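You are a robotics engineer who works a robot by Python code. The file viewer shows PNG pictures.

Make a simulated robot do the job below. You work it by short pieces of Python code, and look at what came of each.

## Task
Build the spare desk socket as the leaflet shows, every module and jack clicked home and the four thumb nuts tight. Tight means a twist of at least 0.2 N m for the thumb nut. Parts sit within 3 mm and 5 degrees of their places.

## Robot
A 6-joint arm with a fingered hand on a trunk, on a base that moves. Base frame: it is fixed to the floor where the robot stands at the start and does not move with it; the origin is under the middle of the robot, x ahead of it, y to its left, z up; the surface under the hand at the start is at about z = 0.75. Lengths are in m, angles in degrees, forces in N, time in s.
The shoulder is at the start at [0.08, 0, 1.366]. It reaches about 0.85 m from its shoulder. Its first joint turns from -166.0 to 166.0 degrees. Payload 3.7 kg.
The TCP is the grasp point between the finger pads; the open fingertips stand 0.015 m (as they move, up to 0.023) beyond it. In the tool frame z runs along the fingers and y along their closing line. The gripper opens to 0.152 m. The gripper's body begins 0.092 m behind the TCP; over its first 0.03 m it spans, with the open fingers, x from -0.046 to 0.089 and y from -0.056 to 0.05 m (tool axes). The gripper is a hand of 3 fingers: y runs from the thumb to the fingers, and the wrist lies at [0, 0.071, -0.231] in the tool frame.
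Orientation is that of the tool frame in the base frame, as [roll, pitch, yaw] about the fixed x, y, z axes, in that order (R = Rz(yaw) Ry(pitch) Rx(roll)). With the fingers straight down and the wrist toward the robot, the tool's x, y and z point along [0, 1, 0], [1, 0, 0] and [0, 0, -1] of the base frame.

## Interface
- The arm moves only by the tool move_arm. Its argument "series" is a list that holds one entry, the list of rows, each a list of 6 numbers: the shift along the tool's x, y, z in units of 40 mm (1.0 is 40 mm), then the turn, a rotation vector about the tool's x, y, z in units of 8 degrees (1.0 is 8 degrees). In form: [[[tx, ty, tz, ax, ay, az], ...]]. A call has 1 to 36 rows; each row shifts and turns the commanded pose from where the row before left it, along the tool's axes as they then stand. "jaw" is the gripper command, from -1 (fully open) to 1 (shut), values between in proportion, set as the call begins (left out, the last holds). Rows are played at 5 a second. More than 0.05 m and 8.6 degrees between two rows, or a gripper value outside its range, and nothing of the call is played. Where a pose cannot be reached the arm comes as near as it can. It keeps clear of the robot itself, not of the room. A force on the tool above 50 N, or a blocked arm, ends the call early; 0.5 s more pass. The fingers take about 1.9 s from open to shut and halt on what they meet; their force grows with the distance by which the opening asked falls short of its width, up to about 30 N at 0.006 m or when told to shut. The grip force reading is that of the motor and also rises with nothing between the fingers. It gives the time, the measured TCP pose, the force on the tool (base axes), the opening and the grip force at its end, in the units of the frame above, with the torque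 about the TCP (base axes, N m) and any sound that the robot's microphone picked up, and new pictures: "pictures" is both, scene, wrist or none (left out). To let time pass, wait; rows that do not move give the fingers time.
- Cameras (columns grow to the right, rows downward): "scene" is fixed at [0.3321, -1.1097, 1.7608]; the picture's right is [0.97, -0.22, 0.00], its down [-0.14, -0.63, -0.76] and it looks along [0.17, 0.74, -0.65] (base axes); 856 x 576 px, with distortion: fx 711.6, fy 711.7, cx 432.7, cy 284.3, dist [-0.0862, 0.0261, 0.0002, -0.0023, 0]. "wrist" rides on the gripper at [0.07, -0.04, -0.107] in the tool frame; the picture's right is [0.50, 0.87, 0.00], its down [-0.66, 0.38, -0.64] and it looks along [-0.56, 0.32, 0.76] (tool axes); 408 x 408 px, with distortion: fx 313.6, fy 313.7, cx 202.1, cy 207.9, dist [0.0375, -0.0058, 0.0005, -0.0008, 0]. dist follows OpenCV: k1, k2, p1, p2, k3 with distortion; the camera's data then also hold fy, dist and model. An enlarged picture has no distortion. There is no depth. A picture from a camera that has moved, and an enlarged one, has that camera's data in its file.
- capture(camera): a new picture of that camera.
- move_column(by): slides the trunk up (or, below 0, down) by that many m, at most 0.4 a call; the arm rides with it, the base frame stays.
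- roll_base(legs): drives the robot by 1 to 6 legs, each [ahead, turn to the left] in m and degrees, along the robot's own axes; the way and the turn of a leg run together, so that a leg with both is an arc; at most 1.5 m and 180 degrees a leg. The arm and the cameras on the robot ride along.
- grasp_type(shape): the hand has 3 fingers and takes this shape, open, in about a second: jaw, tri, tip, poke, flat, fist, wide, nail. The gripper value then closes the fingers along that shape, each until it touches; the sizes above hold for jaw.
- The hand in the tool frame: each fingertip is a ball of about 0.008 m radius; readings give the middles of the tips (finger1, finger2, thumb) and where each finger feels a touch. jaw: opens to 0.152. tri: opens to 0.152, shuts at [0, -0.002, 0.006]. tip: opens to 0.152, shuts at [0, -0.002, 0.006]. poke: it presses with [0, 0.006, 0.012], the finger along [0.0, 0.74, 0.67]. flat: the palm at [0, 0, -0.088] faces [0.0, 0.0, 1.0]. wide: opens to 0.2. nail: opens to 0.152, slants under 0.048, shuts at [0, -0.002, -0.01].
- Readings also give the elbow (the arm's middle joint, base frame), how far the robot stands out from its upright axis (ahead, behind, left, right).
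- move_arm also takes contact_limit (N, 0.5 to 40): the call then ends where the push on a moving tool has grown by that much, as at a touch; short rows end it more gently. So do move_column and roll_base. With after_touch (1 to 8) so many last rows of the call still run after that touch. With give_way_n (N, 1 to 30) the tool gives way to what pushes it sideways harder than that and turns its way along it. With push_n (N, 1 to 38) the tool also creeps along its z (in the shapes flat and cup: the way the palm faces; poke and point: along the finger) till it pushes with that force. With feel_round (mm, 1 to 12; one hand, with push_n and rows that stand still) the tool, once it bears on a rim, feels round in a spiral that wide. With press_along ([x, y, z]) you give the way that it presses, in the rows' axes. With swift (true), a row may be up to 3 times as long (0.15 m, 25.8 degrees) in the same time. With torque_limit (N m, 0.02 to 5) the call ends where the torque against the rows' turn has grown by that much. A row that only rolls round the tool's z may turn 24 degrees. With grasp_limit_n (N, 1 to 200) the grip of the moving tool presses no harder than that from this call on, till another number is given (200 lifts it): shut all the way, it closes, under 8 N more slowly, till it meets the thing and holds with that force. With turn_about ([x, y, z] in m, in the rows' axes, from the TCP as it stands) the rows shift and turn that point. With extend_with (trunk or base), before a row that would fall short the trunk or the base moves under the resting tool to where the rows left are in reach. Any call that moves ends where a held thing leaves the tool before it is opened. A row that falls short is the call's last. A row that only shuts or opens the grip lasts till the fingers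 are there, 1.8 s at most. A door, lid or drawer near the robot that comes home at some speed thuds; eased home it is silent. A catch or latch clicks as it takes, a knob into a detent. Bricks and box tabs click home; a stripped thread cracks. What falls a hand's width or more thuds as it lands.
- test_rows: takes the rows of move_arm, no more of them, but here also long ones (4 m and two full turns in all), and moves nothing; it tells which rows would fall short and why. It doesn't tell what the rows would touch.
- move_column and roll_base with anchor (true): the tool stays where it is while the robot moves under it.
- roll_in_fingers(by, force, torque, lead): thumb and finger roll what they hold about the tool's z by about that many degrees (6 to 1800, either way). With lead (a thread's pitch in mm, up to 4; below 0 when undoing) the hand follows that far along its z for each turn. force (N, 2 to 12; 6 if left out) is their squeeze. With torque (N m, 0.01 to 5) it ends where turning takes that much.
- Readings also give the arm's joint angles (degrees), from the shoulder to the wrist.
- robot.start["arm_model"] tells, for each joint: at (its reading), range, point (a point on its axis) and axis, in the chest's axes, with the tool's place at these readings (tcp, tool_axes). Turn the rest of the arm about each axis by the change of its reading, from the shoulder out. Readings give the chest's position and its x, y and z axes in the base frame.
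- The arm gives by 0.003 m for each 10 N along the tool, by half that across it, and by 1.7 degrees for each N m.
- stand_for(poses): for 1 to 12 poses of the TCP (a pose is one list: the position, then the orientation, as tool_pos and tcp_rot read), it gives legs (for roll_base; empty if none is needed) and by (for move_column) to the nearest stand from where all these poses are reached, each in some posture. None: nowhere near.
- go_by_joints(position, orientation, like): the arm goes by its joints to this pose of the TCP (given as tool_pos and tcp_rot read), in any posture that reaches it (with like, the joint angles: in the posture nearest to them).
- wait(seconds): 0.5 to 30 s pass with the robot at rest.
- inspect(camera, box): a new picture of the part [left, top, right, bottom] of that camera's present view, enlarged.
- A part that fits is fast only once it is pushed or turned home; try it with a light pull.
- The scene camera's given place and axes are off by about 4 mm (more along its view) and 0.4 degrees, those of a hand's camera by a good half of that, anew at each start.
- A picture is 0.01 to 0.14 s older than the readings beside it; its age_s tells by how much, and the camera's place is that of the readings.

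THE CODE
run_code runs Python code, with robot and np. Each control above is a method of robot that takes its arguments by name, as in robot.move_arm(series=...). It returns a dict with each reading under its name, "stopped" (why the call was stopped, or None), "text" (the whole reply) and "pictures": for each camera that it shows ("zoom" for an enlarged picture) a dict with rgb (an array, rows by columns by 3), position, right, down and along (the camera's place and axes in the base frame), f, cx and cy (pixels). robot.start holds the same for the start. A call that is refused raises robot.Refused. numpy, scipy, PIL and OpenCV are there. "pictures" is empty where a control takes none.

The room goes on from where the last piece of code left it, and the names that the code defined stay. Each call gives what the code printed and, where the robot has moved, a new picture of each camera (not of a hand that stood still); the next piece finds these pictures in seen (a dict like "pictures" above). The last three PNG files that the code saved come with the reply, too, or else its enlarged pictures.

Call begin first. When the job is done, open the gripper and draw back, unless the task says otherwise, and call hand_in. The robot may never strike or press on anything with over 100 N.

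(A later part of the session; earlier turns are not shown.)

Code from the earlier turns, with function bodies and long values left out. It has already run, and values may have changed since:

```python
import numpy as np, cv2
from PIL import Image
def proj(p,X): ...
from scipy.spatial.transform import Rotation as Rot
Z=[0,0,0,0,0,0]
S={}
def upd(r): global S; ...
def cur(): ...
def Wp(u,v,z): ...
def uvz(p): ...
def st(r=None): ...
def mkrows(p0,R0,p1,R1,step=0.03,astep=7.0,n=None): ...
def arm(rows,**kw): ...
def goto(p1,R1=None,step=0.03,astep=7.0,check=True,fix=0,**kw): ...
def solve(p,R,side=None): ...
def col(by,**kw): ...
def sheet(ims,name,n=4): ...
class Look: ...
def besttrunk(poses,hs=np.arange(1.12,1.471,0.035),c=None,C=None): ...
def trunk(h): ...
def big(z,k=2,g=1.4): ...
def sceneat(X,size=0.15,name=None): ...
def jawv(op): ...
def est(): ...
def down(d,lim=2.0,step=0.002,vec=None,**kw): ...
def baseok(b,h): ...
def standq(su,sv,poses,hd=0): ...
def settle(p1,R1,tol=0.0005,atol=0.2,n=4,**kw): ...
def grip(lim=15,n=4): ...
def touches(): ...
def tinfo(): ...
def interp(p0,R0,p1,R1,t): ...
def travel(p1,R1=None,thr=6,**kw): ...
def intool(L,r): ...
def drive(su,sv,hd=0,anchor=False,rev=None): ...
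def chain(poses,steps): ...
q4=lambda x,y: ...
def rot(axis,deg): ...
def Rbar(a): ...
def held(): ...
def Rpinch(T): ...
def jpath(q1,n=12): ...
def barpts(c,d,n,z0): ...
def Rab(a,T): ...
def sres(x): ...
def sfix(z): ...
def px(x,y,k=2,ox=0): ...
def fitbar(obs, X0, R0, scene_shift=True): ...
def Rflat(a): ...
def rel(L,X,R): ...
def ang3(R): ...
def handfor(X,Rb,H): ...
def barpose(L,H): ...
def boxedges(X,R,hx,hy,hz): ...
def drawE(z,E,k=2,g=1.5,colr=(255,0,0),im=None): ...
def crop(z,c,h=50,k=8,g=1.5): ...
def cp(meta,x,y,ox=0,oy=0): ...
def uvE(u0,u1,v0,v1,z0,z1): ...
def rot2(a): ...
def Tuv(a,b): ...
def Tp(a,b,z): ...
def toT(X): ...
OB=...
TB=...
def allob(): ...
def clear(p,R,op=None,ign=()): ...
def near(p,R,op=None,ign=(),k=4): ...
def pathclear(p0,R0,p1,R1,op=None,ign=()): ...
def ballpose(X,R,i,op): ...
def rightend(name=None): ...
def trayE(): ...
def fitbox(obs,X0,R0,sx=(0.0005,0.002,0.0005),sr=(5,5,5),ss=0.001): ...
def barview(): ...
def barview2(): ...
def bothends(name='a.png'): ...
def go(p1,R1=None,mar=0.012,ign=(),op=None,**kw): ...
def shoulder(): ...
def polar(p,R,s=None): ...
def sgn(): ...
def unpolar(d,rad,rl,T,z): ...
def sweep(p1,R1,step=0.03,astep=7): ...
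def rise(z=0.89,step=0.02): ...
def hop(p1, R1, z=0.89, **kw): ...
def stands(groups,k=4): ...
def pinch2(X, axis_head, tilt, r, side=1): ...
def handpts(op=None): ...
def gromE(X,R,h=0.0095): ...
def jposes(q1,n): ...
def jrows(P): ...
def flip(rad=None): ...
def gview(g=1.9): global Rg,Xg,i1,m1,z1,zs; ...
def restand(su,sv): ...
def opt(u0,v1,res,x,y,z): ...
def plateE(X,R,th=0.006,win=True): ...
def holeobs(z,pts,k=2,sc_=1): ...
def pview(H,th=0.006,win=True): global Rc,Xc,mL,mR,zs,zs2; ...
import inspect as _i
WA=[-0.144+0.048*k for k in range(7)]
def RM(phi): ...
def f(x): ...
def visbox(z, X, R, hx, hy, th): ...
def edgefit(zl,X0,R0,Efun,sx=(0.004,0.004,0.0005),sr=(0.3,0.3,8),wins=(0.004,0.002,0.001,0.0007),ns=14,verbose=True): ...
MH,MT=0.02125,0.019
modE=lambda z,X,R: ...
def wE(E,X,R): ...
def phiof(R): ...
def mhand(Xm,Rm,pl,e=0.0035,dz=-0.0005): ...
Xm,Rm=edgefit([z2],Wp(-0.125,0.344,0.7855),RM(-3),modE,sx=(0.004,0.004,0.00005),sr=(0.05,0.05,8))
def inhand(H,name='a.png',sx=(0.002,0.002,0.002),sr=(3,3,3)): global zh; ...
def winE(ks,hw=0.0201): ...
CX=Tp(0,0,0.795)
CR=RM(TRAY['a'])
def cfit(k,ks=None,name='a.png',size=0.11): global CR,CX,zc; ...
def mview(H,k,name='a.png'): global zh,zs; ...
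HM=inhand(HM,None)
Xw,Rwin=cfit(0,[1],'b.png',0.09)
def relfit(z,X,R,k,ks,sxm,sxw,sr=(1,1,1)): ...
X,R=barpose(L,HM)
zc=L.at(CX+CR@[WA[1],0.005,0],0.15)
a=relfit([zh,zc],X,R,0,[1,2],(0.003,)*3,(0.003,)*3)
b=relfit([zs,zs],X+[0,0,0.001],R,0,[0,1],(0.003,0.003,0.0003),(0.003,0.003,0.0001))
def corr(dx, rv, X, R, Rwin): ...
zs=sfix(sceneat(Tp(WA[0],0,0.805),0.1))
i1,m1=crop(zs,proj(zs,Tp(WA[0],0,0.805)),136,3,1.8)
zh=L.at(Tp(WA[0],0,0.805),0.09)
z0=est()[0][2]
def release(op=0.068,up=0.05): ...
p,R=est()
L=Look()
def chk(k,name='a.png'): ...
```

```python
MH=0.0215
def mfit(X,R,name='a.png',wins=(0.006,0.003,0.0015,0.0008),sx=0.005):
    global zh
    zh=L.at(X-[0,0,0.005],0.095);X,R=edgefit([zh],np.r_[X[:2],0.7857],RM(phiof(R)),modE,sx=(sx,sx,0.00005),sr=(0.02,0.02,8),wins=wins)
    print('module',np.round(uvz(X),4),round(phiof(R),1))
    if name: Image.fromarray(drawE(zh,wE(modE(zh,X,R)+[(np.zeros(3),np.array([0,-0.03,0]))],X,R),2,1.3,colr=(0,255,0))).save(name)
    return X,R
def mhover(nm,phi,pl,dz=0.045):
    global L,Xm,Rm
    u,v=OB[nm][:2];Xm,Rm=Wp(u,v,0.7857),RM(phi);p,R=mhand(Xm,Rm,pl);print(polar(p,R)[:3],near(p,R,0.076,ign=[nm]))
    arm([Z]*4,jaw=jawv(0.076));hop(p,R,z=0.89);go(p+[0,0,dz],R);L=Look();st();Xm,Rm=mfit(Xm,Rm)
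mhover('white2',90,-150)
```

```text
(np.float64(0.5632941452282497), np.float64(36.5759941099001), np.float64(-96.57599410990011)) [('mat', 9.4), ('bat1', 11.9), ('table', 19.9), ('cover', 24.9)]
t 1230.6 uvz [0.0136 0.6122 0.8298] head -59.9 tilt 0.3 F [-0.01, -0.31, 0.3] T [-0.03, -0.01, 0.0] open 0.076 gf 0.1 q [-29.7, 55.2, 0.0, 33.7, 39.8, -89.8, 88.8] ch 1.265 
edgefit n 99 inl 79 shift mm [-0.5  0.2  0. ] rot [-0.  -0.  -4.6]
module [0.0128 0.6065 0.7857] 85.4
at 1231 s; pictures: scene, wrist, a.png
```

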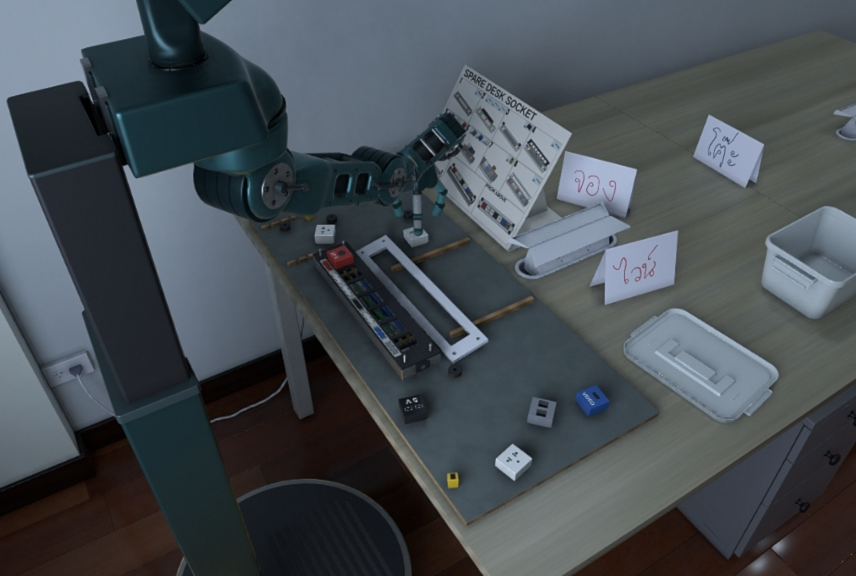

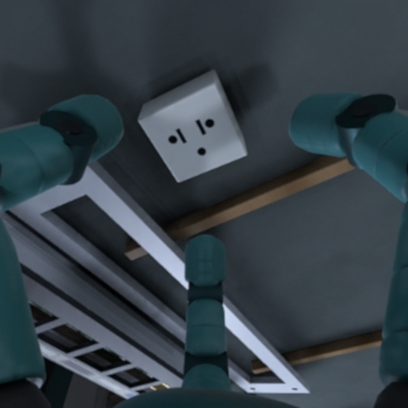

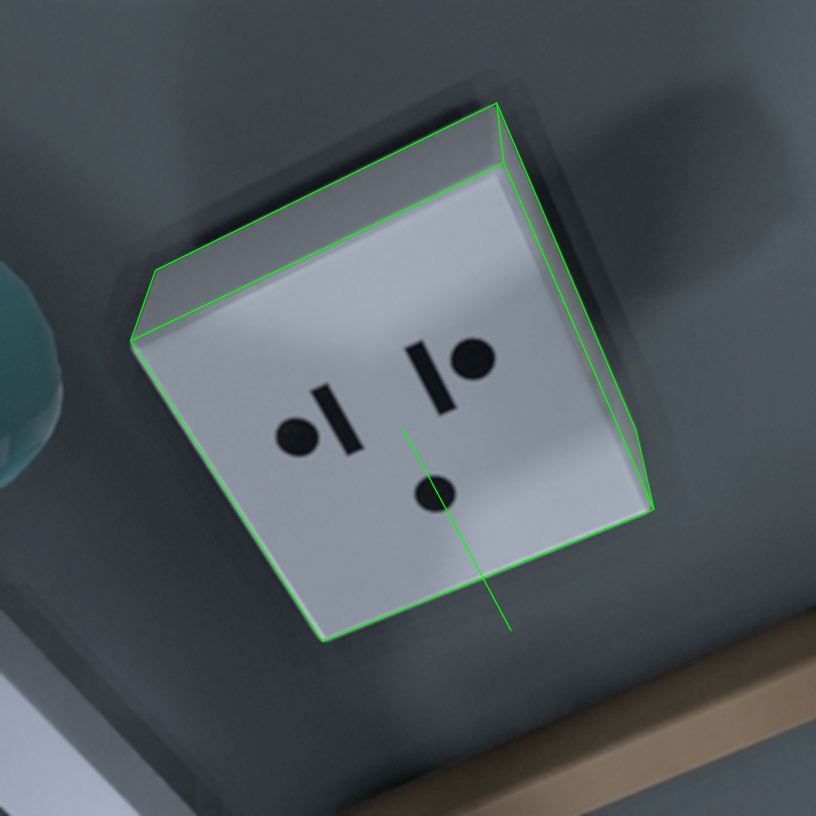

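```python
def inhand(H,name='a.png',sx=(0.002,0.002,0.0003),sr=(0.05,0.05,3)):
    global zh
    X,R=barpose(L,H);zh=L.at(X-[0,0,0.008],0.08);X,R=edgefit([zh],X,R,modE,sx=sx,sr=sr)
    print('module',np.round(toT(X),4),ang3(R))
    if name: Image.fromarray(drawE(zh,wE(modE(zh,X,R),X,R),2,colr=(0,255,0))).save(name)
    return rel(L,X,R)
def mpick(nm,pl):
    global L,Xm,Rm,HM
    p,R=mhand(Xm,Rm,pl,dz=0.0);print(near(p,R,0.076,ign=[nm]));assert near(p,R,0.076,ign=[nm])[0][1]>3
    go(p+[0,0,0.022],R,ign=[nm],mar=0.003);L=Look();Xm,Rm=mfit(Xm,Rm,None,(0.003,0.0015,0.0008));p,R=mhand(Xm,Rm,pl,dz=0.0)
    r=goto(p,R,step=0.006,contact_limit=3,check=False);assert not r['stopped'];L=settle(p,R,n=3,contact_limit=3)
    grip(12,8);L=Look();tinfo();assert all(t is not None for t in touches())
    HM=inhand(rel(L,Xm,Rm),None,sx=(0.004,0.004,0.0002),sr=(0.05,0.05,6));del OB[nm]
    p,R=est();goto(p+[0,0,0.02],R,step=0.005,check=False);goto(p+[0,0,0.10],R,step=0.02,check=False)
    L=Look();st();HM=inhand(HM)
def mover(k,ks=None):
    global L,HM,Xw,Rwin
    p,R=handfor(CX+CR@[WA[k],0,0.019+0.055],CR,HM);print(polar(p,R)[:3])
    hop(p,R,z=0.89);go(p,R);L=Look();st();HM=inhand(HM,None);Xw,Rwin=cfit(k,ks,'b.png')
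mpick('white2',-150);mover(1)
```

```text
[('mat', 9.9), ('bat1', 13.8), ('table', 20.4), ('cover', 21.0)]
edgefit n 98 inl 84 shift mm [-0.3  0.5  0. ] rot [ 0.  -0.   0.2]
module [0.0123 0.6062 0.7857] 85.6
settle 2 err uvz mm [ 0.3 -0.1 -0.5] rot [ 0.   -0.12  0.17]
t 1240.3 uvz [0.0118 0.6095 0.7871] head -64.6 tilt 0.1 F [-0.08, -0.09, -0.04] T [-0.03, 0.03, -0.02] open 0.0376 gf 9.8 q [-29.9, 62.3, 0.0, 8.3, 42.3, -72.7, 80.1] ch 1.264 
   | touch: [[-0.001, -0.0012, 0.0046], [-0.0238, 0.011, 0.0063], [-0.0025, -0.0264, 0.0049]]
  tips [[0.0042, 0.0025, 0.0041], [-0.0274, 0.0167, 0.0061], [-0.0007, -0.0323, 0.0039]]
  finger 0 touch uvz [0.0115 0.6081 0.7808] from ball mm [-0.9 -6.4 -1.3]
  finger 1 touch uvz [0.0323 0.5927 0.7809] from ball mm [-5.6  0.3 -1.2]
  finger 2 touch uvz [-0.0101  0.5955  0.7816] from ball mm [ 6.8  0.4 -0.7]
edgefit n 40 inl 22 shift mm [-3.1 -0.6  0. ] rot [0.  0.  3.7]
module [-0.1566  0.1934  0.7857] [1.000e-02 0.000e+00 8.935e+01]
t 1243.1 uvz [0.0082 0.6138 0.8077] head -64.6 tilt 0.5 F [0.28, 0.05, -0.26] T [0.03, -0.03, -0.02] open 0.0369 gf 12.6 q [-29.9, 66.7, 0.0, 3.0, 42.5, -72.4, 79.9] ch 1.264 
   | touch: [[-0.0011, -0.0011, 0.0054], [-0.024, 0.0116, 0.0056], [-0.0026, -0.0269, 0.0043]]
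edgefit n 48 inl 29 shift mm [-1.8 -0.7  0.1] rot [-0.  -0.  -4.7]
module [-0.1594  0.1963  0.8073] [-0.22  0.51 84.63]
(np.float64(0.3689484771681508), np.float64(46.805341120240215), np.float64(163.66678511996128))
Traceback (most recent call last):
  File "code133", line 27, in hop
    p1=np.r_[p1[:2],max(z,p1[2])];rise(z);a1=polar(p1,R1)
                                  ~~~~^^^
  File "code133", line 19, in rise
    if p0[2]<z-0.004: go(np.r_[p0[:2],z],R0,step=step)
                      ~~^^^^^^^^^^^^^^^^^^^^^^^^^^^^^^
  File "code132", line 6, in go
    r=travel(p1,R1,**kw);assert not r['stopped'],r['stopped']
  File "code49", line 27, in travel
    if best is None or best[0][0]==0: raise RuntimeError('travel blocked')
                                      ^^^^^^^^^^^^^^^^^^^^^^^^^^^^^^^^^^^^
RuntimeError: travel blocked
at 1243 s; pictures: scene, wrist, a.png
```

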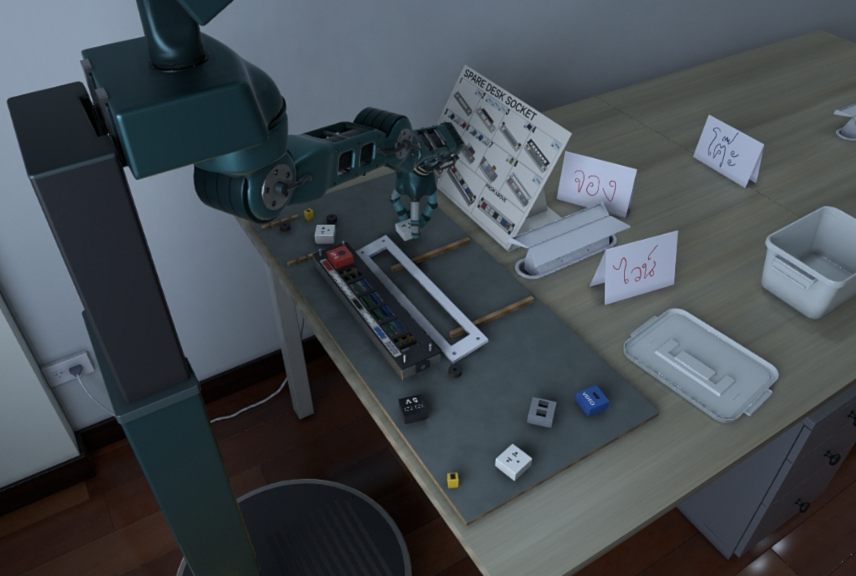

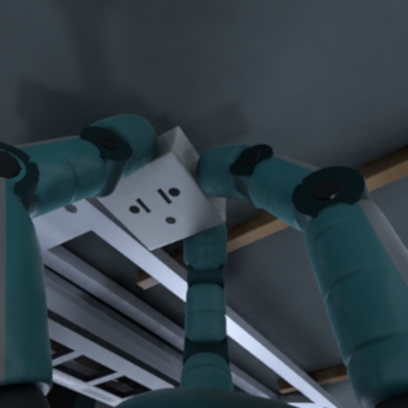

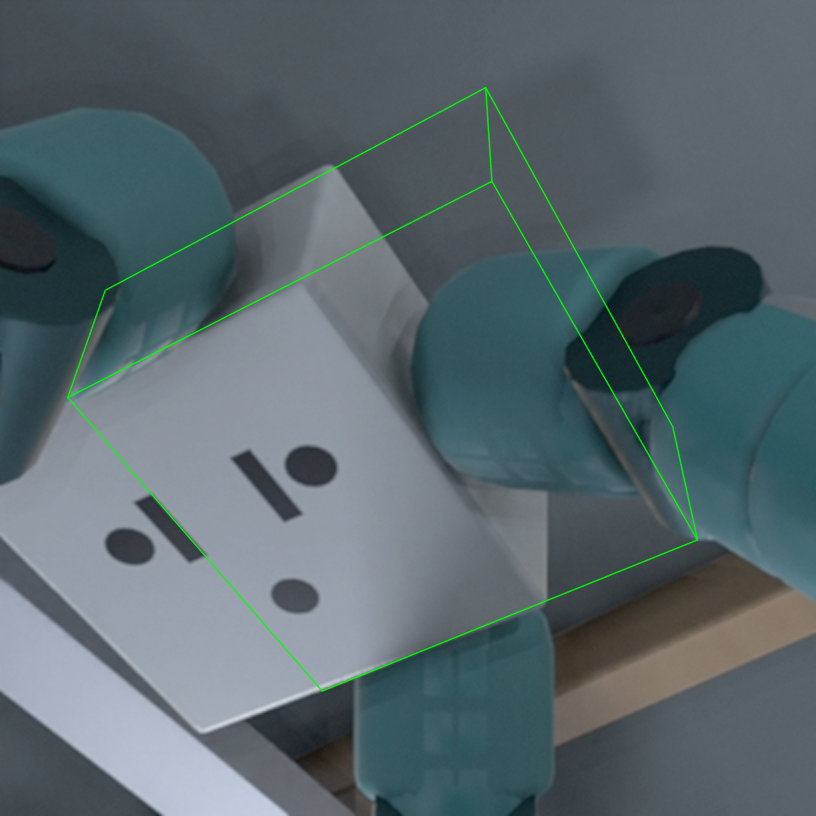

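```python
X,R=barpose(L,HM)
obs=[(zh,(MH,MH,0),px(303,285),0),(zh,(MH,-MH,0),px(546,606),0),(zh,(-MH,-MH,0),px(202,733),0),(zh,(MH,MH,-MT),px(331,165),0)]
X,R=fitbox(obs,X,R,sx=(0.02,0.02,0.01),sr=(20,20,20));X,R=edgefit([zh],X,R,modE,sx=(0.003,)*3,sr=(5,5,5),wins=(0.002,0.001));print(np.round(uvz(X),4),ang3(R))
low=min((X+R@[a*0.0185,b*0.0185,-0.025])[2] for a in(-1,1) for b in(-1,1));print('lowest',low)
zs=sfix(sceneat(X,0.1));i1,m1=crop(zs,proj(zs,X-[0,0,0.01]),136,3,1.5);sheet([i1,drawE(zh,wE(modE(zh,X,R),X,R),2,colr=(0,255,0))],'a.png',2)
p,R_=est();print(besttrunk([(p,R_),(p-[0,0,0.02],R_),(p+[0,0,0.06],R_)]))
```

```text
res [ 0.2 -0.5  0.7  0.4 -0.2 -0.5 -0.6  0.6  0.   0.   0.  -0.8  0.   0.1
  0.1 -0.2  0.1]
edgefit n 74 inl 58 shift mm [-0.2  0.2 -0.1] rot [-0.8 -0.6  0.7]
[0.0075 0.5898 0.8088] [ 0.6  -4.7  86.67]
lowest 0.7821545666792732
(np.float64(1.2249999999999999), [4.0, 7.0, 11.0, 15.0, -1.0, -1.0, -1.0, -1.0, -1.0, -1.0, -1.0])
at 1243 s; pictures: a.png
```

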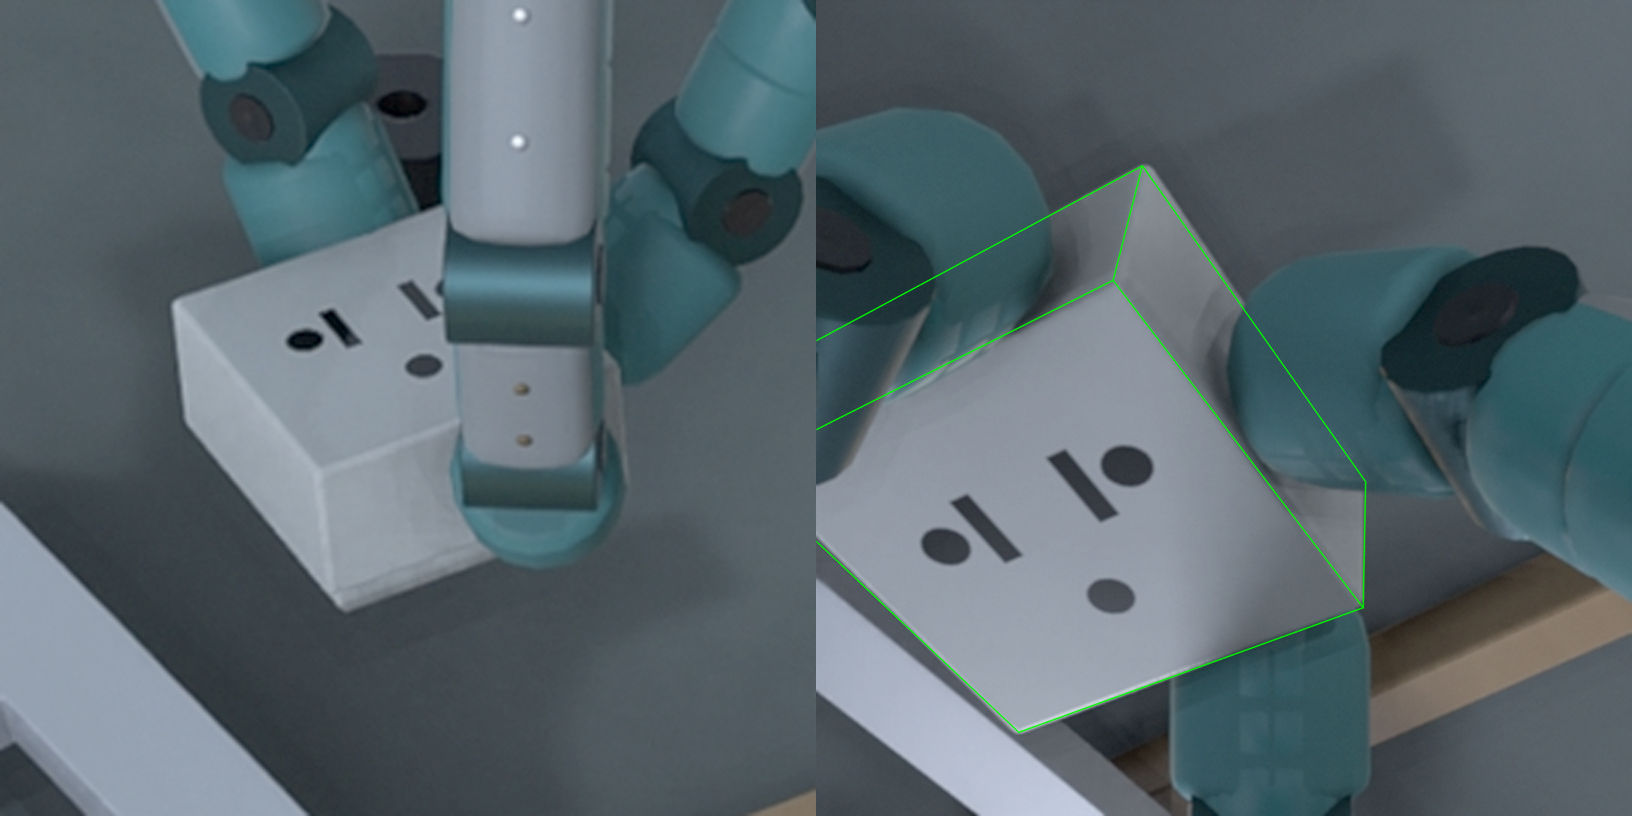

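```python
trunk(1.225);st()
p,R=est();goto(p+Wp(0.004,0.004,0),R,step=0.005,check=False)
r=down(0.026,1.5,0.002);st()
arm([Z]*8,jaw=jawv(0.085));st()
p,R=est();goto(p+[0,0,0.03],R,step=0.006,check=False);L=Look();st()
Xm,Rm=mfit(Wp(0.0115,0.594,0.7857),RM(86.6));OB['white2']=(*uvz(Xm)[:2],phiof(Rm),0.0215,0.0215,0.786)
p,R=mhand(Xm,Rm,-150);print(near(p,R,0.076,ign=['white2']))
```

```text
t 1243.8 uvz [0.008  0.6143 0.807 ] head -64.6 tilt 0.6 F [-0.1, 0.0, -0.9] T [0.02, 0.01, -0.01] open 0.0369 gf 11.9 q [-29.9, 67.3, 0.0, 2.3, 42.5, -72.4, 79.7] ch 1.261 
   | touch: [[-0.001, -0.0005, 0.0048], [-0.0245, 0.0112, 0.0051], [-0.0031, -0.0269, 0.0044]]
   | out of reach, approached as far as the arm can: row 1
t 1246.1 uvz [0.0146 0.6163 0.7965] head -64.6 tilt 0.6 F [0.4, 0.3, -0.1] T [0.0, 0.01, -0.01] open 0.0371 gf 11.7 q [-29.4, 63.8, 0.0, 8.2, 42.0, -74.6, 81.2] ch 1.260 
   | touch: [[-0.0014, -0.0009, 0.0054], [-0.0241, 0.011, 0.0049], [-0.0038, -0.0259, 0.0051]]
   | out of reach, approached as far as the arm can: row 7 (row 7: the arm is stretched; short by 0.003 m and 0.0 degrees)
t 1248.9 uvz [0.0147 0.6165 0.797 ] head -64.6 tilt 0.6 F [-0.1, 0.01, -0.12] T [-0.05, 0.02, 0.02] open 0.0852 gf 0.0 q [-29.3, 63.9, 0.0, 8.3, 42.0, -74.7, 81.2] ch 1.260 
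t 1250.2 uvz [0.013  0.6151 0.8061] head -64.6 tilt 0.6 F [0.13, -0.04, 0.04] T [0.02, 0.01, 0.0] open 0.0852 gf 0.1 q [-29.4, 67.8, 0.0, 1.1, 42.6, -72.3, 78.9] ch 1.260 
edgefit n 101 inl 58 shift mm [ 5.2 -1.7  0. ] rot [ 0. -0. -0.]
module [0.0135 0.5991 0.7857] 86.6
[('mat', 9.4), ('bat1', 12.6), ('cover', 14.9), ('table', 19.9)]
at 1250 s; pictures: scene, wrist, a.png
```

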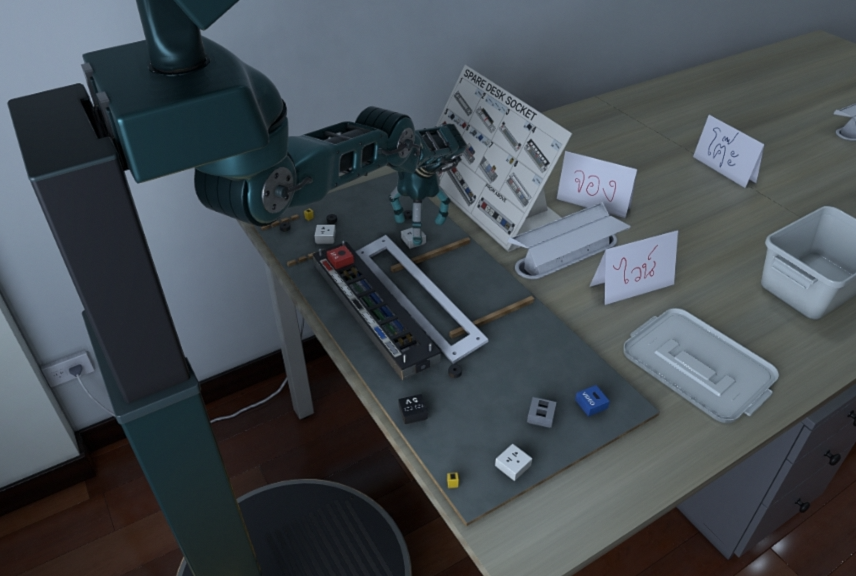

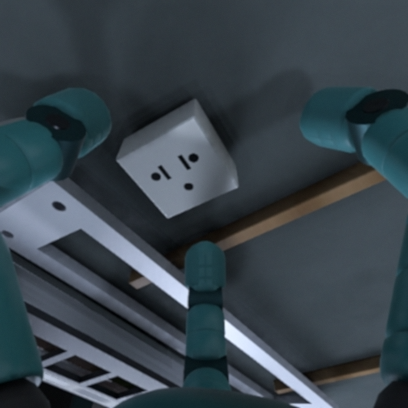

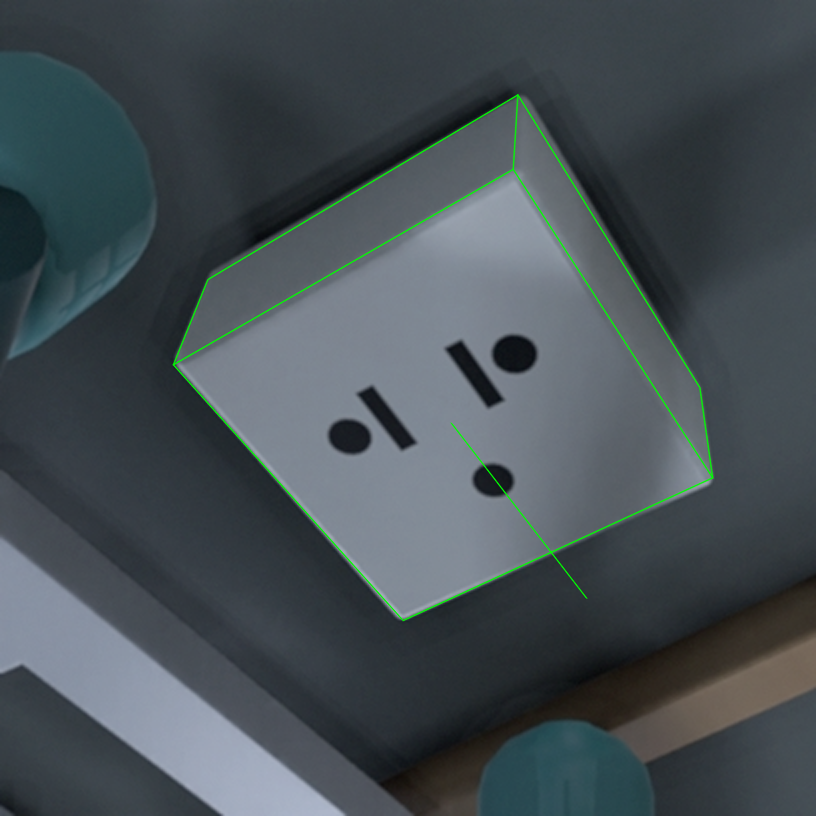

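```python
col(0.08);st()
for su,sv in((0.31,0.18),(0.31,0.20),(0.35,0.19),(0.29,0.19),(0.33,0.21)):
    print(su,sv,[baseok(np.array([su,sv-0.08]),h) for h in(-110,-60,0,60,110)],[round(x) for x in polar(p,R,[su,sv])[1:3]],standq(su,sv,[(p,R),(p+[0,0,0.06],R)]))
```

```text
t 1251.7 uvz [0.0141 0.6158 0.8841] head -64.6 tilt 0.6 F [0.6, 0.1, -0.5] T [-0.01, -0.01, 0.0] open 0.0852 gf 0.0 q [-29.3, 67.6, 0.0, 1.3, 42.6, -72.3, 78.9] ch 1.339 
0.31 0.18 [np.False_, np.True_, np.True_, np.True_, np.False_] [35, -98] (np.float64(1.2949999999999997), [-1.0, -1.0, 3.0, 7.0, 11.0, 16.0, 16.0, -1.0, -1.0, -1.0, -1.0])
0.31 0.2 [np.False_, np.True_, np.True_, np.True_, np.False_] [36, -100] (np.float64(1.3299999999999996), [-1.0, -1.0, 1.0, 5.0, 10.0, 15.0, 20.0, 10.0, -1.0, -1.0, -1.0])
0.35 0.19 [np.False_, np.True_, np.True_, np.True_, np.False_] [39, -103] (np.float64(1.2949999999999997), [-1.0, 3.0, 7.0, 11.0, 16.0, 21.0, -1.0, -1.0, -1.0, -1.0, -1.0])
0.29 0.19 [np.False_, np.True_, np.True_, np.True_, np.False_] [34, -97] (np.float64(1.3299999999999996), [-1.0, -1.0, -1.0, 4.0, 8.0, 13.0, 18.0, 10.0, -1.0, -1.0, -1.0])
0.33 0.21 [np.False_, np.True_, np.True_, np.True_, np.False_] [39, -102] (np.float64(1.3299999999999996), [-1.0, -1.0, 3.0, 7.0, 11.0, 16.0, 22.0, 8.0, -1.0, -1.0, -1.0])
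at 1252 s; pictures: scene, wrist
```

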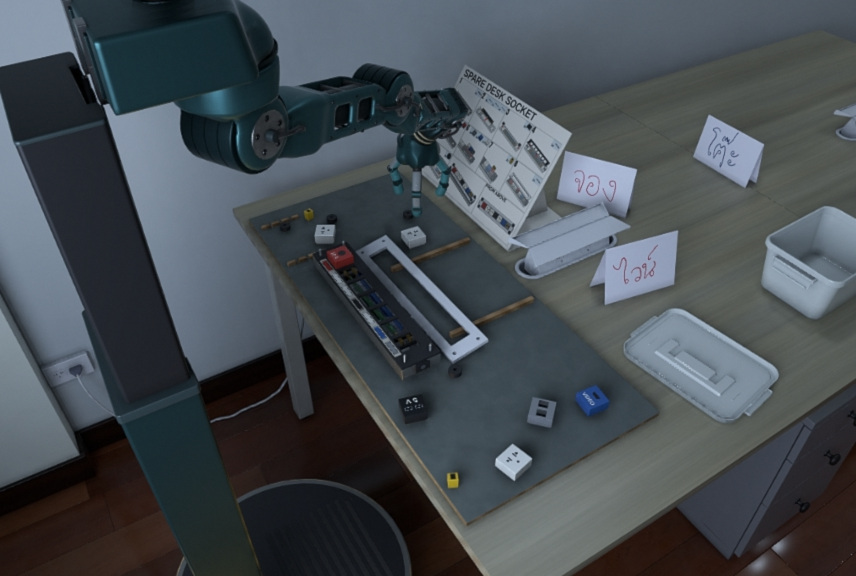

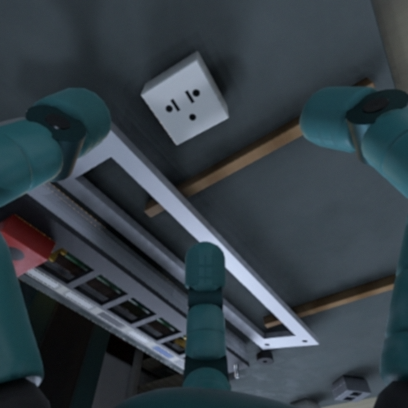

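```python
p0,R0=cur();r=goto(p0+Wp(0.03,-0.07,0.005),R0,step=0.015,check=False);st()
r=upd(robot.roll_base(legs=[[0.045,0]]));print(r['stopped'],shoulder())
p,R=mhand(Xm,Rm,-150);print(besttrunk([(p,R),(p+[0,0,0.1],R)]))
trunk(1.29);go(p+[0,0,0.09],R);arm([Z]*3,jaw=jawv(0.076));go(p+[0,0,0.025],R,ign=['white2'],mar=0.005);L=Look();st()
Xm,Rm=mfit(Xm,Rm)
p,R=mhand(Xm,Rm,-150,dz=-0.001);print(near(p,R,0.076,ign=['white2']))
r=goto(p,R,step=0.006,contact_limit=3,check=False);assert not r['stopped'];L=settle(p,R,n=3,contact_limit=3);st()
def fr(): return [round(1000*float(np.hypot(*t[:2])),1) for t in S['fingertips']],[t is not None for t in touches()],S['grip_force']
for op in(0.058,0.050,0.045):
    arm([Z]*3,jaw=jawv(op),grasp_limit_n=12);print(op,fr())
```

```text
t 1251.9 uvz [0.0136 0.6163 0.8867] head -64.6 tilt 0.5 F [0.0, -0.1, -0.4] T [0.03, 0.01, 0.02] open 0.0852 gf 0.0 q [-29.3, 67.7, 0.0, 1.2, 42.6, -72.3, 78.8] ch 1.339 
   | out of reach, approached as far as the arm can: row 1 (row 1: joint 3 at its end (1 is at the shoulder); short by 0.012 m and 0.0 degrees)
None [0.34962474 0.20771459]
(np.float64(1.3299999999999996), [-1.0, -1.0, 1.0, 5.0, 9.0, 13.0, 18.0, -1.0, -1.0, -1.0, -1.0])
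Traceback (most recent call last):
  File "code193", line 4, in <module>
    trunk(1.29);go(p+[0,0,0.09],R);arm([Z]*3,jaw=jawv(0.076));go(p+[0,0,0.025],R,ign=['white2'],mar=0.005);L=Look();st()
                ~~^^^^^^^^^^^^^^^^
  File "code132", line 6, in go
    r=travel(p1,R1,**kw);assert not r['stopped'],r['stopped']
  File "code49", line 27, in travel
    if best is None or best[0][0]==0: raise RuntimeError('travel blocked')
                                      ^^^^^^^^^^^^^^^^^^^^^^^^^^^^^^^^^^^^
RuntimeError: travel blocked
at 1254 s; pictures: scene, wrist
```

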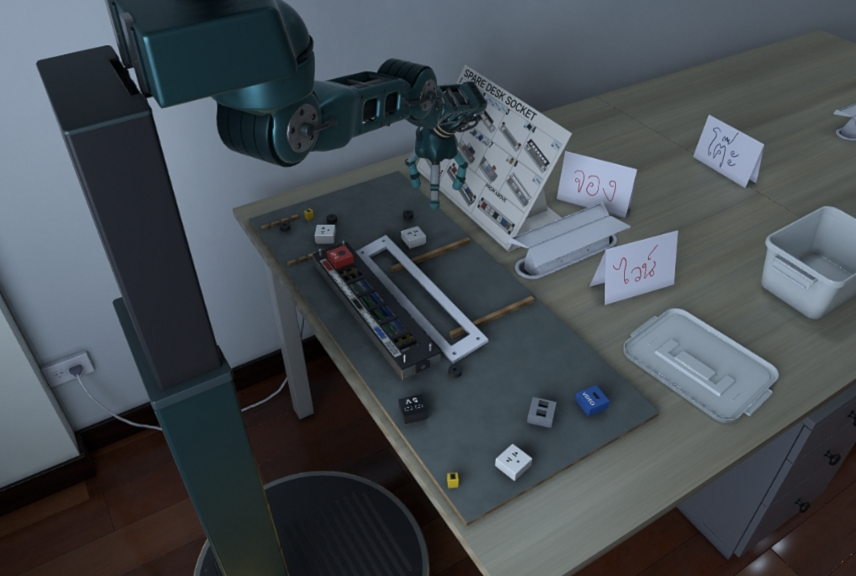

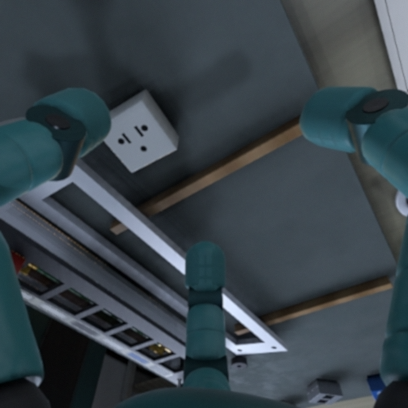

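```python
r=upd(robot.roll_base(legs=[[-0.045,0]]));print(r['stopped'],shoulder());col(0.04);st()
p0,R0=cur();p1=p0+Wp(0.05,-0.08,0.0);m,q1=solve(p1,R0);print(m,np.round(q1,1),S['joint angles'])
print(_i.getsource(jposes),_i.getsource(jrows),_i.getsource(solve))
```

```text
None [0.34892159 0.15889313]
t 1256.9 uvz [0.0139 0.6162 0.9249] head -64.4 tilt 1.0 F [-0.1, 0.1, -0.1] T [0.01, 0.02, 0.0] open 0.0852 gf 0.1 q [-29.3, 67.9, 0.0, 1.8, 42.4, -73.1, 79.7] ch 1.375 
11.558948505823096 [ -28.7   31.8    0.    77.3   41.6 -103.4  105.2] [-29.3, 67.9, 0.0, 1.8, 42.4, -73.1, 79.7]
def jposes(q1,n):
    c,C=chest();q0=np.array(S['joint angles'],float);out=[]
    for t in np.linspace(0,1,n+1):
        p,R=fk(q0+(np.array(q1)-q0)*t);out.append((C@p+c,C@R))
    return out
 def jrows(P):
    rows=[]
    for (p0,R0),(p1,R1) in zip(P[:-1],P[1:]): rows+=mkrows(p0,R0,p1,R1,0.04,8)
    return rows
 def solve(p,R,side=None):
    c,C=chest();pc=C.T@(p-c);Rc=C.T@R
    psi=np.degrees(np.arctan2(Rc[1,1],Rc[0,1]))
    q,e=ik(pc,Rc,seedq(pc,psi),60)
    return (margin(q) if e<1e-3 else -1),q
at 1257 s; pictures: scene, wrist
```

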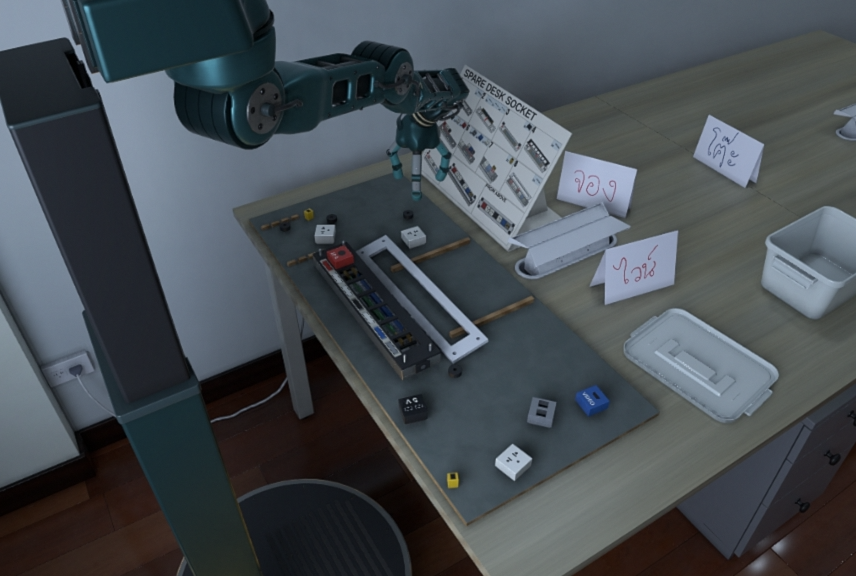

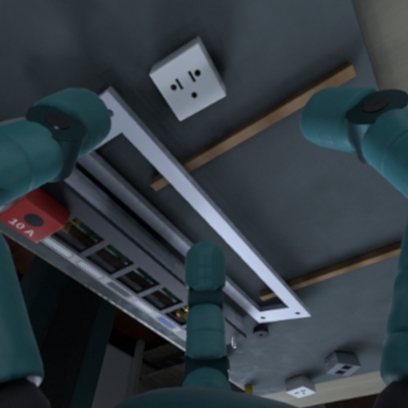

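```python
P=jposes(q1,10);print([np.round(uvz(a),3).tolist() for a,b in P], min(min(clear(a,b).values()) for a,b in P))
r=upd(robot.go_by_joints(position=p1.tolist(),orientation=Rot.from_matrix(R0).as_euler('xyz',degrees=True).tolist(),like=[float(x) for x in q1]));st()
assert S['joint angles'][3]>50
r=upd(robot.roll_base(legs=[[0.045,0]]));print(r['stopped'],shoulder())
p,R=mhand(Xm,Rm,-150)
print(besttrunk([(p,R),(p+[0,0,0.1],R)]))
go(*[cur()[0]*[1,1,0]+[0,0,0.89],R]);trunk(1.29);go(p+[0,0,0.09],R);arm([Z]*3,jaw=jawv(0.076));go(p+[0,0,0.025],R,ign=['white2'],mar=0.005);L=Look();st()
Xm,Rm=mfit(Xm,Rm)
```

```text
[[0.014, 0.617, 0.925], [0.011, 0.617, 0.921], [0.011, 0.616, 0.919], [0.012, 0.612, 0.917], [0.014, 0.606, 0.916], [0.019, 0.599, 0.915], [0.025, 0.59, 0.916], [0.032, 0.579, 0.917], [0.041, 0.566, 0.919], [0.052, 0.552, 0.922], [0.064, 0.536, 0.925]] 0.08137941571890836
t 1259.5 uvz [0.0638 0.5346 0.9237] head -64.4 tilt 1.0 F [-0.5, -0.5, -0.3] T [-0.02, -0.02, -0.01] open 0.0852 gf 0.1 q [-28.7, 31.7, 0.0, 77.5, 41.6, -103.5, 105.4] ch 1.375 
None [0.34910796 0.20743541]
(np.float64(1.3299999999999996), [-1.0, -1.0, 1.0, 5.0, 9.0, 13.0, 18.0, -1.0, -1.0, -1.0, -1.0])
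t 1270.6 uvz [0.014  0.6037 0.8093] head -63.4 tilt 0.3 F [0.02, -0.04, -0.16] T [-0.01, 0.02, 0.01] open 0.0757 gf 0.1 q [-32.6, 43.4, 0.0, 36.7, 40.9, -79.0, 87.9] ch 1.343 
edgefit n 98 inl 76 shift mm [ 1.4 -0.   0. ] rot [-0. -0. -1.]
module [0.0136 0.6005 0.7857] 85.6
at 1271 s; pictures: scene, wrist, a.png
```

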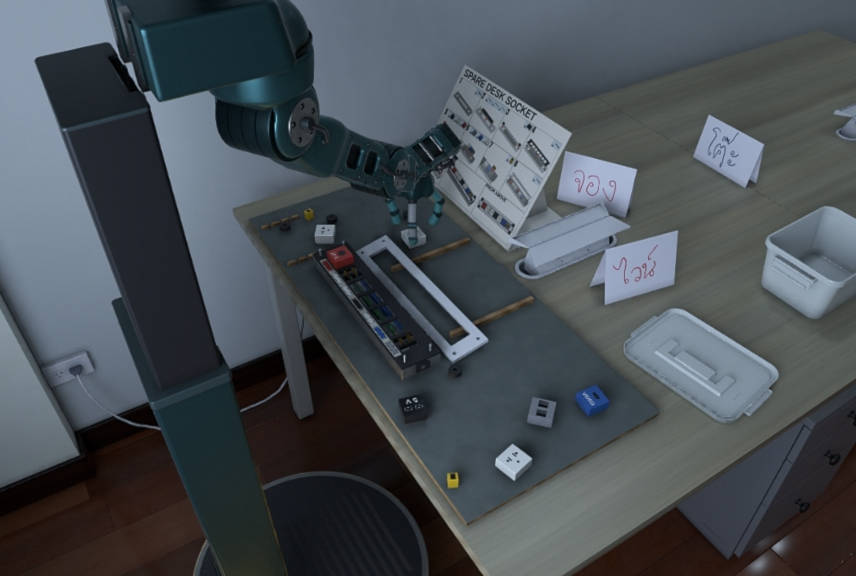

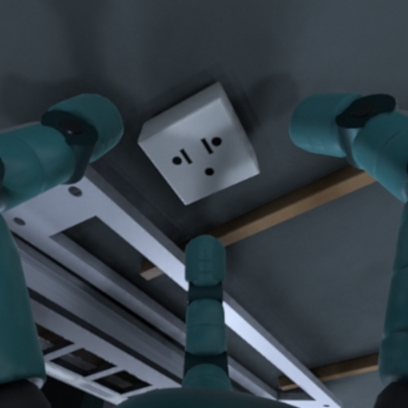

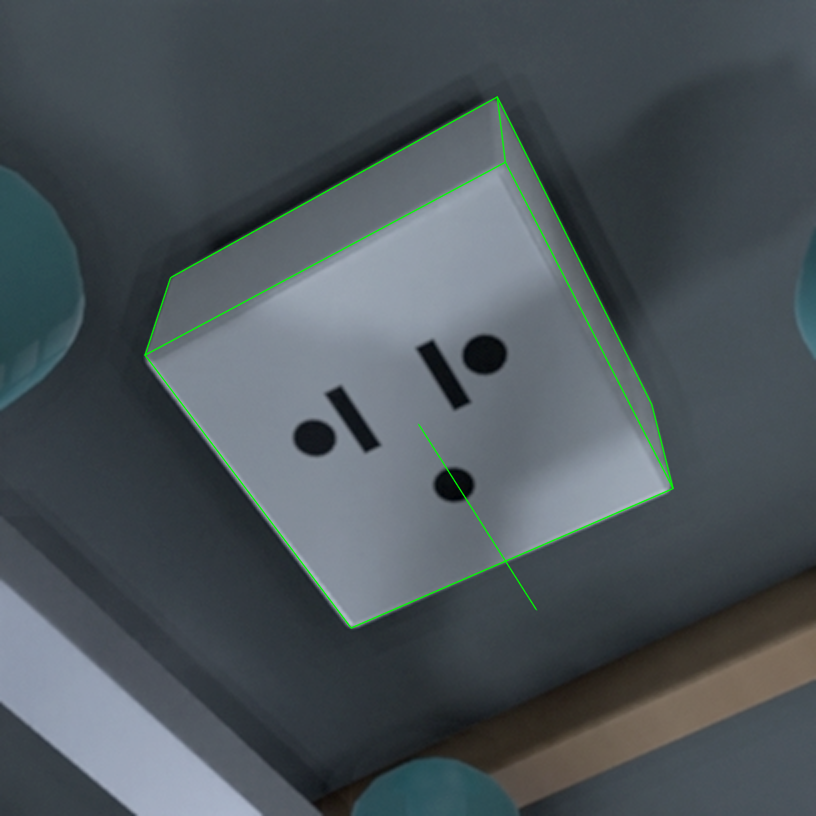

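```python
trunk(1.318);L=Look();Xm,Rm=mfit(Xm,Rm,None,(0.003,0.0015,0.0008))
p,R=mhand(Xm,Rm,-150,dz=-0.001);print(near(p,R,0.076,ign=['white2']))
r=goto(p,R,step=0.006,contact_limit=3,check=False);assert not r['stopped'];L=settle(p,R,n=3,contact_limit=3);st()
assert np.linalg.norm(L.p-p)<0.002
def fr(): return [round(1000*float(np.hypot(*t[:2])),1) for t in S['fingertips']],[t is not None for t in touches()],S['grip_force']
for op in(0.058,0.052,0.048,0.044):
    arm([Z]*3,jaw=jawv(op),grasp_limit_n=12);print(op,fr())
```

```text
edgefit n 98 inl 83 shift mm [-0.3 -0.1  0. ] rot [-0. -0. -0.]
module [0.0137 0.6002 0.7857] 85.6
[('mat', 8.9), ('bat1', 12.5), ('cover', 14.9), ('table', 19.4)]
settle 2 err uvz mm [-0.8  0.4 -0.8] rot [-0.14  0.28 -0.  ]
t 1276.5 uvz [0.0146 0.603  0.7859] head -64.5 tilt 0.3 F [-0.08, -0.3, 0.21] T [0.0, 0.01, 0.01] open 0.0757 gf 0.0 q [-32.7, 42.4, 0.0, 39.5, 40.2, -79.5, 89.9] ch 1.316 
0.058 ([36.6, 36.7, 37.3], [False, False, False], 0.2)
0.052 ([28.5, 32.3, 32.6], [False, True, True], 1.6)
0.048 ([28.7, 33.4, 34.4], [False, True, True], 0.0)
0.044 ([24.9, 30.9, 31.6], [True, True, True], 12.4)
at 1281 s; pictures: scene, wrist, 1910_zoom.png
```

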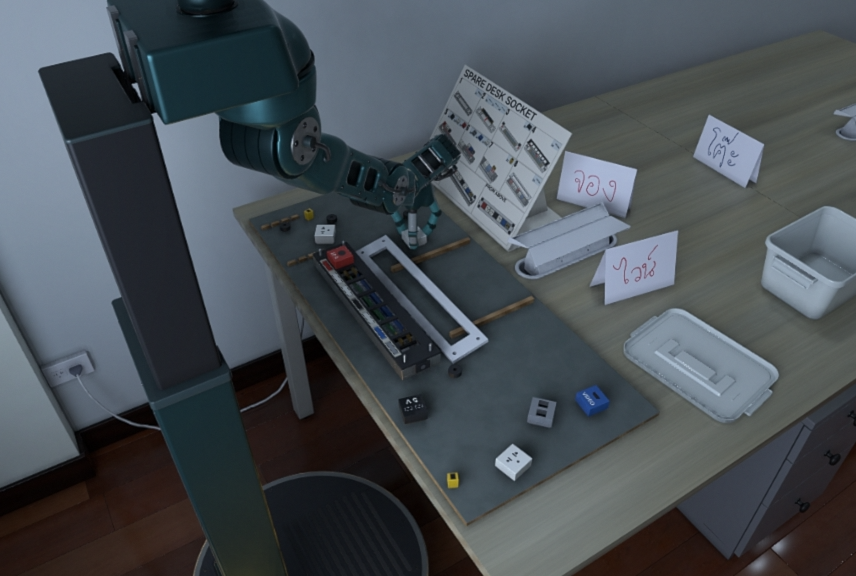

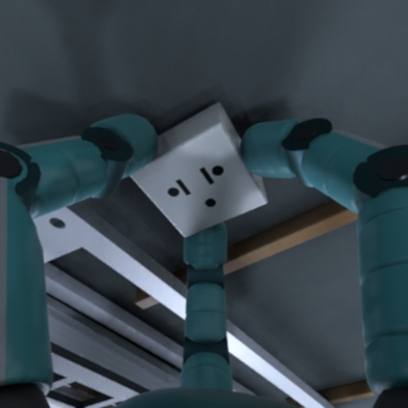

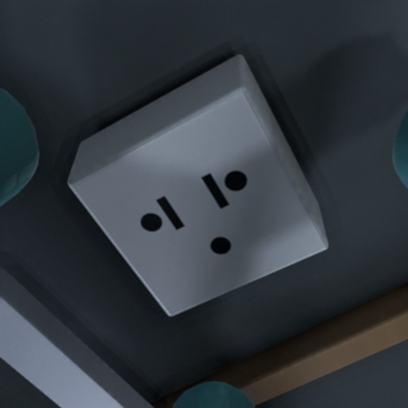

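```python
arm([Z]*3,jaw=jawv(0.040));print(fr())
L=Look();HM=inhand(rel(L,Xm,Rm),None,sx=(0.004,0.004,0.0002),sr=(0.05,0.05,6));del OB['white2']
p,R=est();go(p+[0,0,0.02],R,step=0.005,mar=0.003);col(0.08);L=Look();st();HM=inhand(HM);print(fr())
r=upd(robot.roll_base(legs=[[-0.05,0]]));print(r['stopped'],shoulder())
mover(1);print(fr())
```

```text
([24.2, 30.9, 31.6], [True, True, True], 12.1)
edgefit n 92 inl 69 shift mm [-0.5 -1.4  0.1] rot [ 0.  -0.   0.6]
module [-0.1543  0.1899  0.7859] [ 0.000e+00 -1.000e-02  8.617e+01]
t 1285.6 uvz [0.0145 0.6041 0.8848] head -64.5 tilt 0.3 F [-0.02, -0.19, -0.22] T [-0.02, -0.04, -0.01] open 0.046 gf 12.1 q [-32.7, 40.8, 0.0, 47.0, 39.6, -84.0, 93.7] ch 1.396 
   | touch: [[0.0165, 0.0091, 0.005], [-0.0243, 0.0105, 0.0062], [-0.0027, -0.027, 0.0062]]
edgefit n 95 inl 74 shift mm [0.1 0.2 0.2] rot [-0.  -0.  -0.3]
module [-0.1546  0.191   0.8854] [ 1.000e-02 -7.000e-02  8.587e+01]
([24.3, 30.9, 31.6], [True, True, True], 12.1)
None [0.34966159 0.15123203]
(np.float64(0.3767887454976445), np.float64(46.611374342738316), np.float64(162.69939611520562))
t 1303.7 uvz [0.0759 0.4099 0.8679] head -150.9 tilt 0.7 F [-0.24, -0.1, -0.3] T [0.0, 0.03, 0.01] open 0.0458 gf 12.2 q [-51.3, 2.1, 0.0, 91.1, -16.6, -57.0, -154.0] ch 1.458 
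   | touch: [[0.0158, 0.0089, 0.0036], [-0.0233, 0.0109, 0.0057], [-0.0035, -0.0262, 0.006]]
edgefit n 91 inl 68 shift mm [-0.  -0.2  0.1] rot [-0.  -0.  -0.2]
module [-9.640e-02 -5.000e-04  8.684e-01] [ 0.01 -0.54 -0.65]
edgefit n 85 inl 63 shift mm [1. 0. 0.] rot [-0.  -0.   0.2]
window [-9.56e-02  4.00e-04  7.95e-01] -0.15
([24.1, 31.5, 31.4], [True, True, True], 12.2)
at 1304 s; pictures: scene, wrist, a.png, b.png
```

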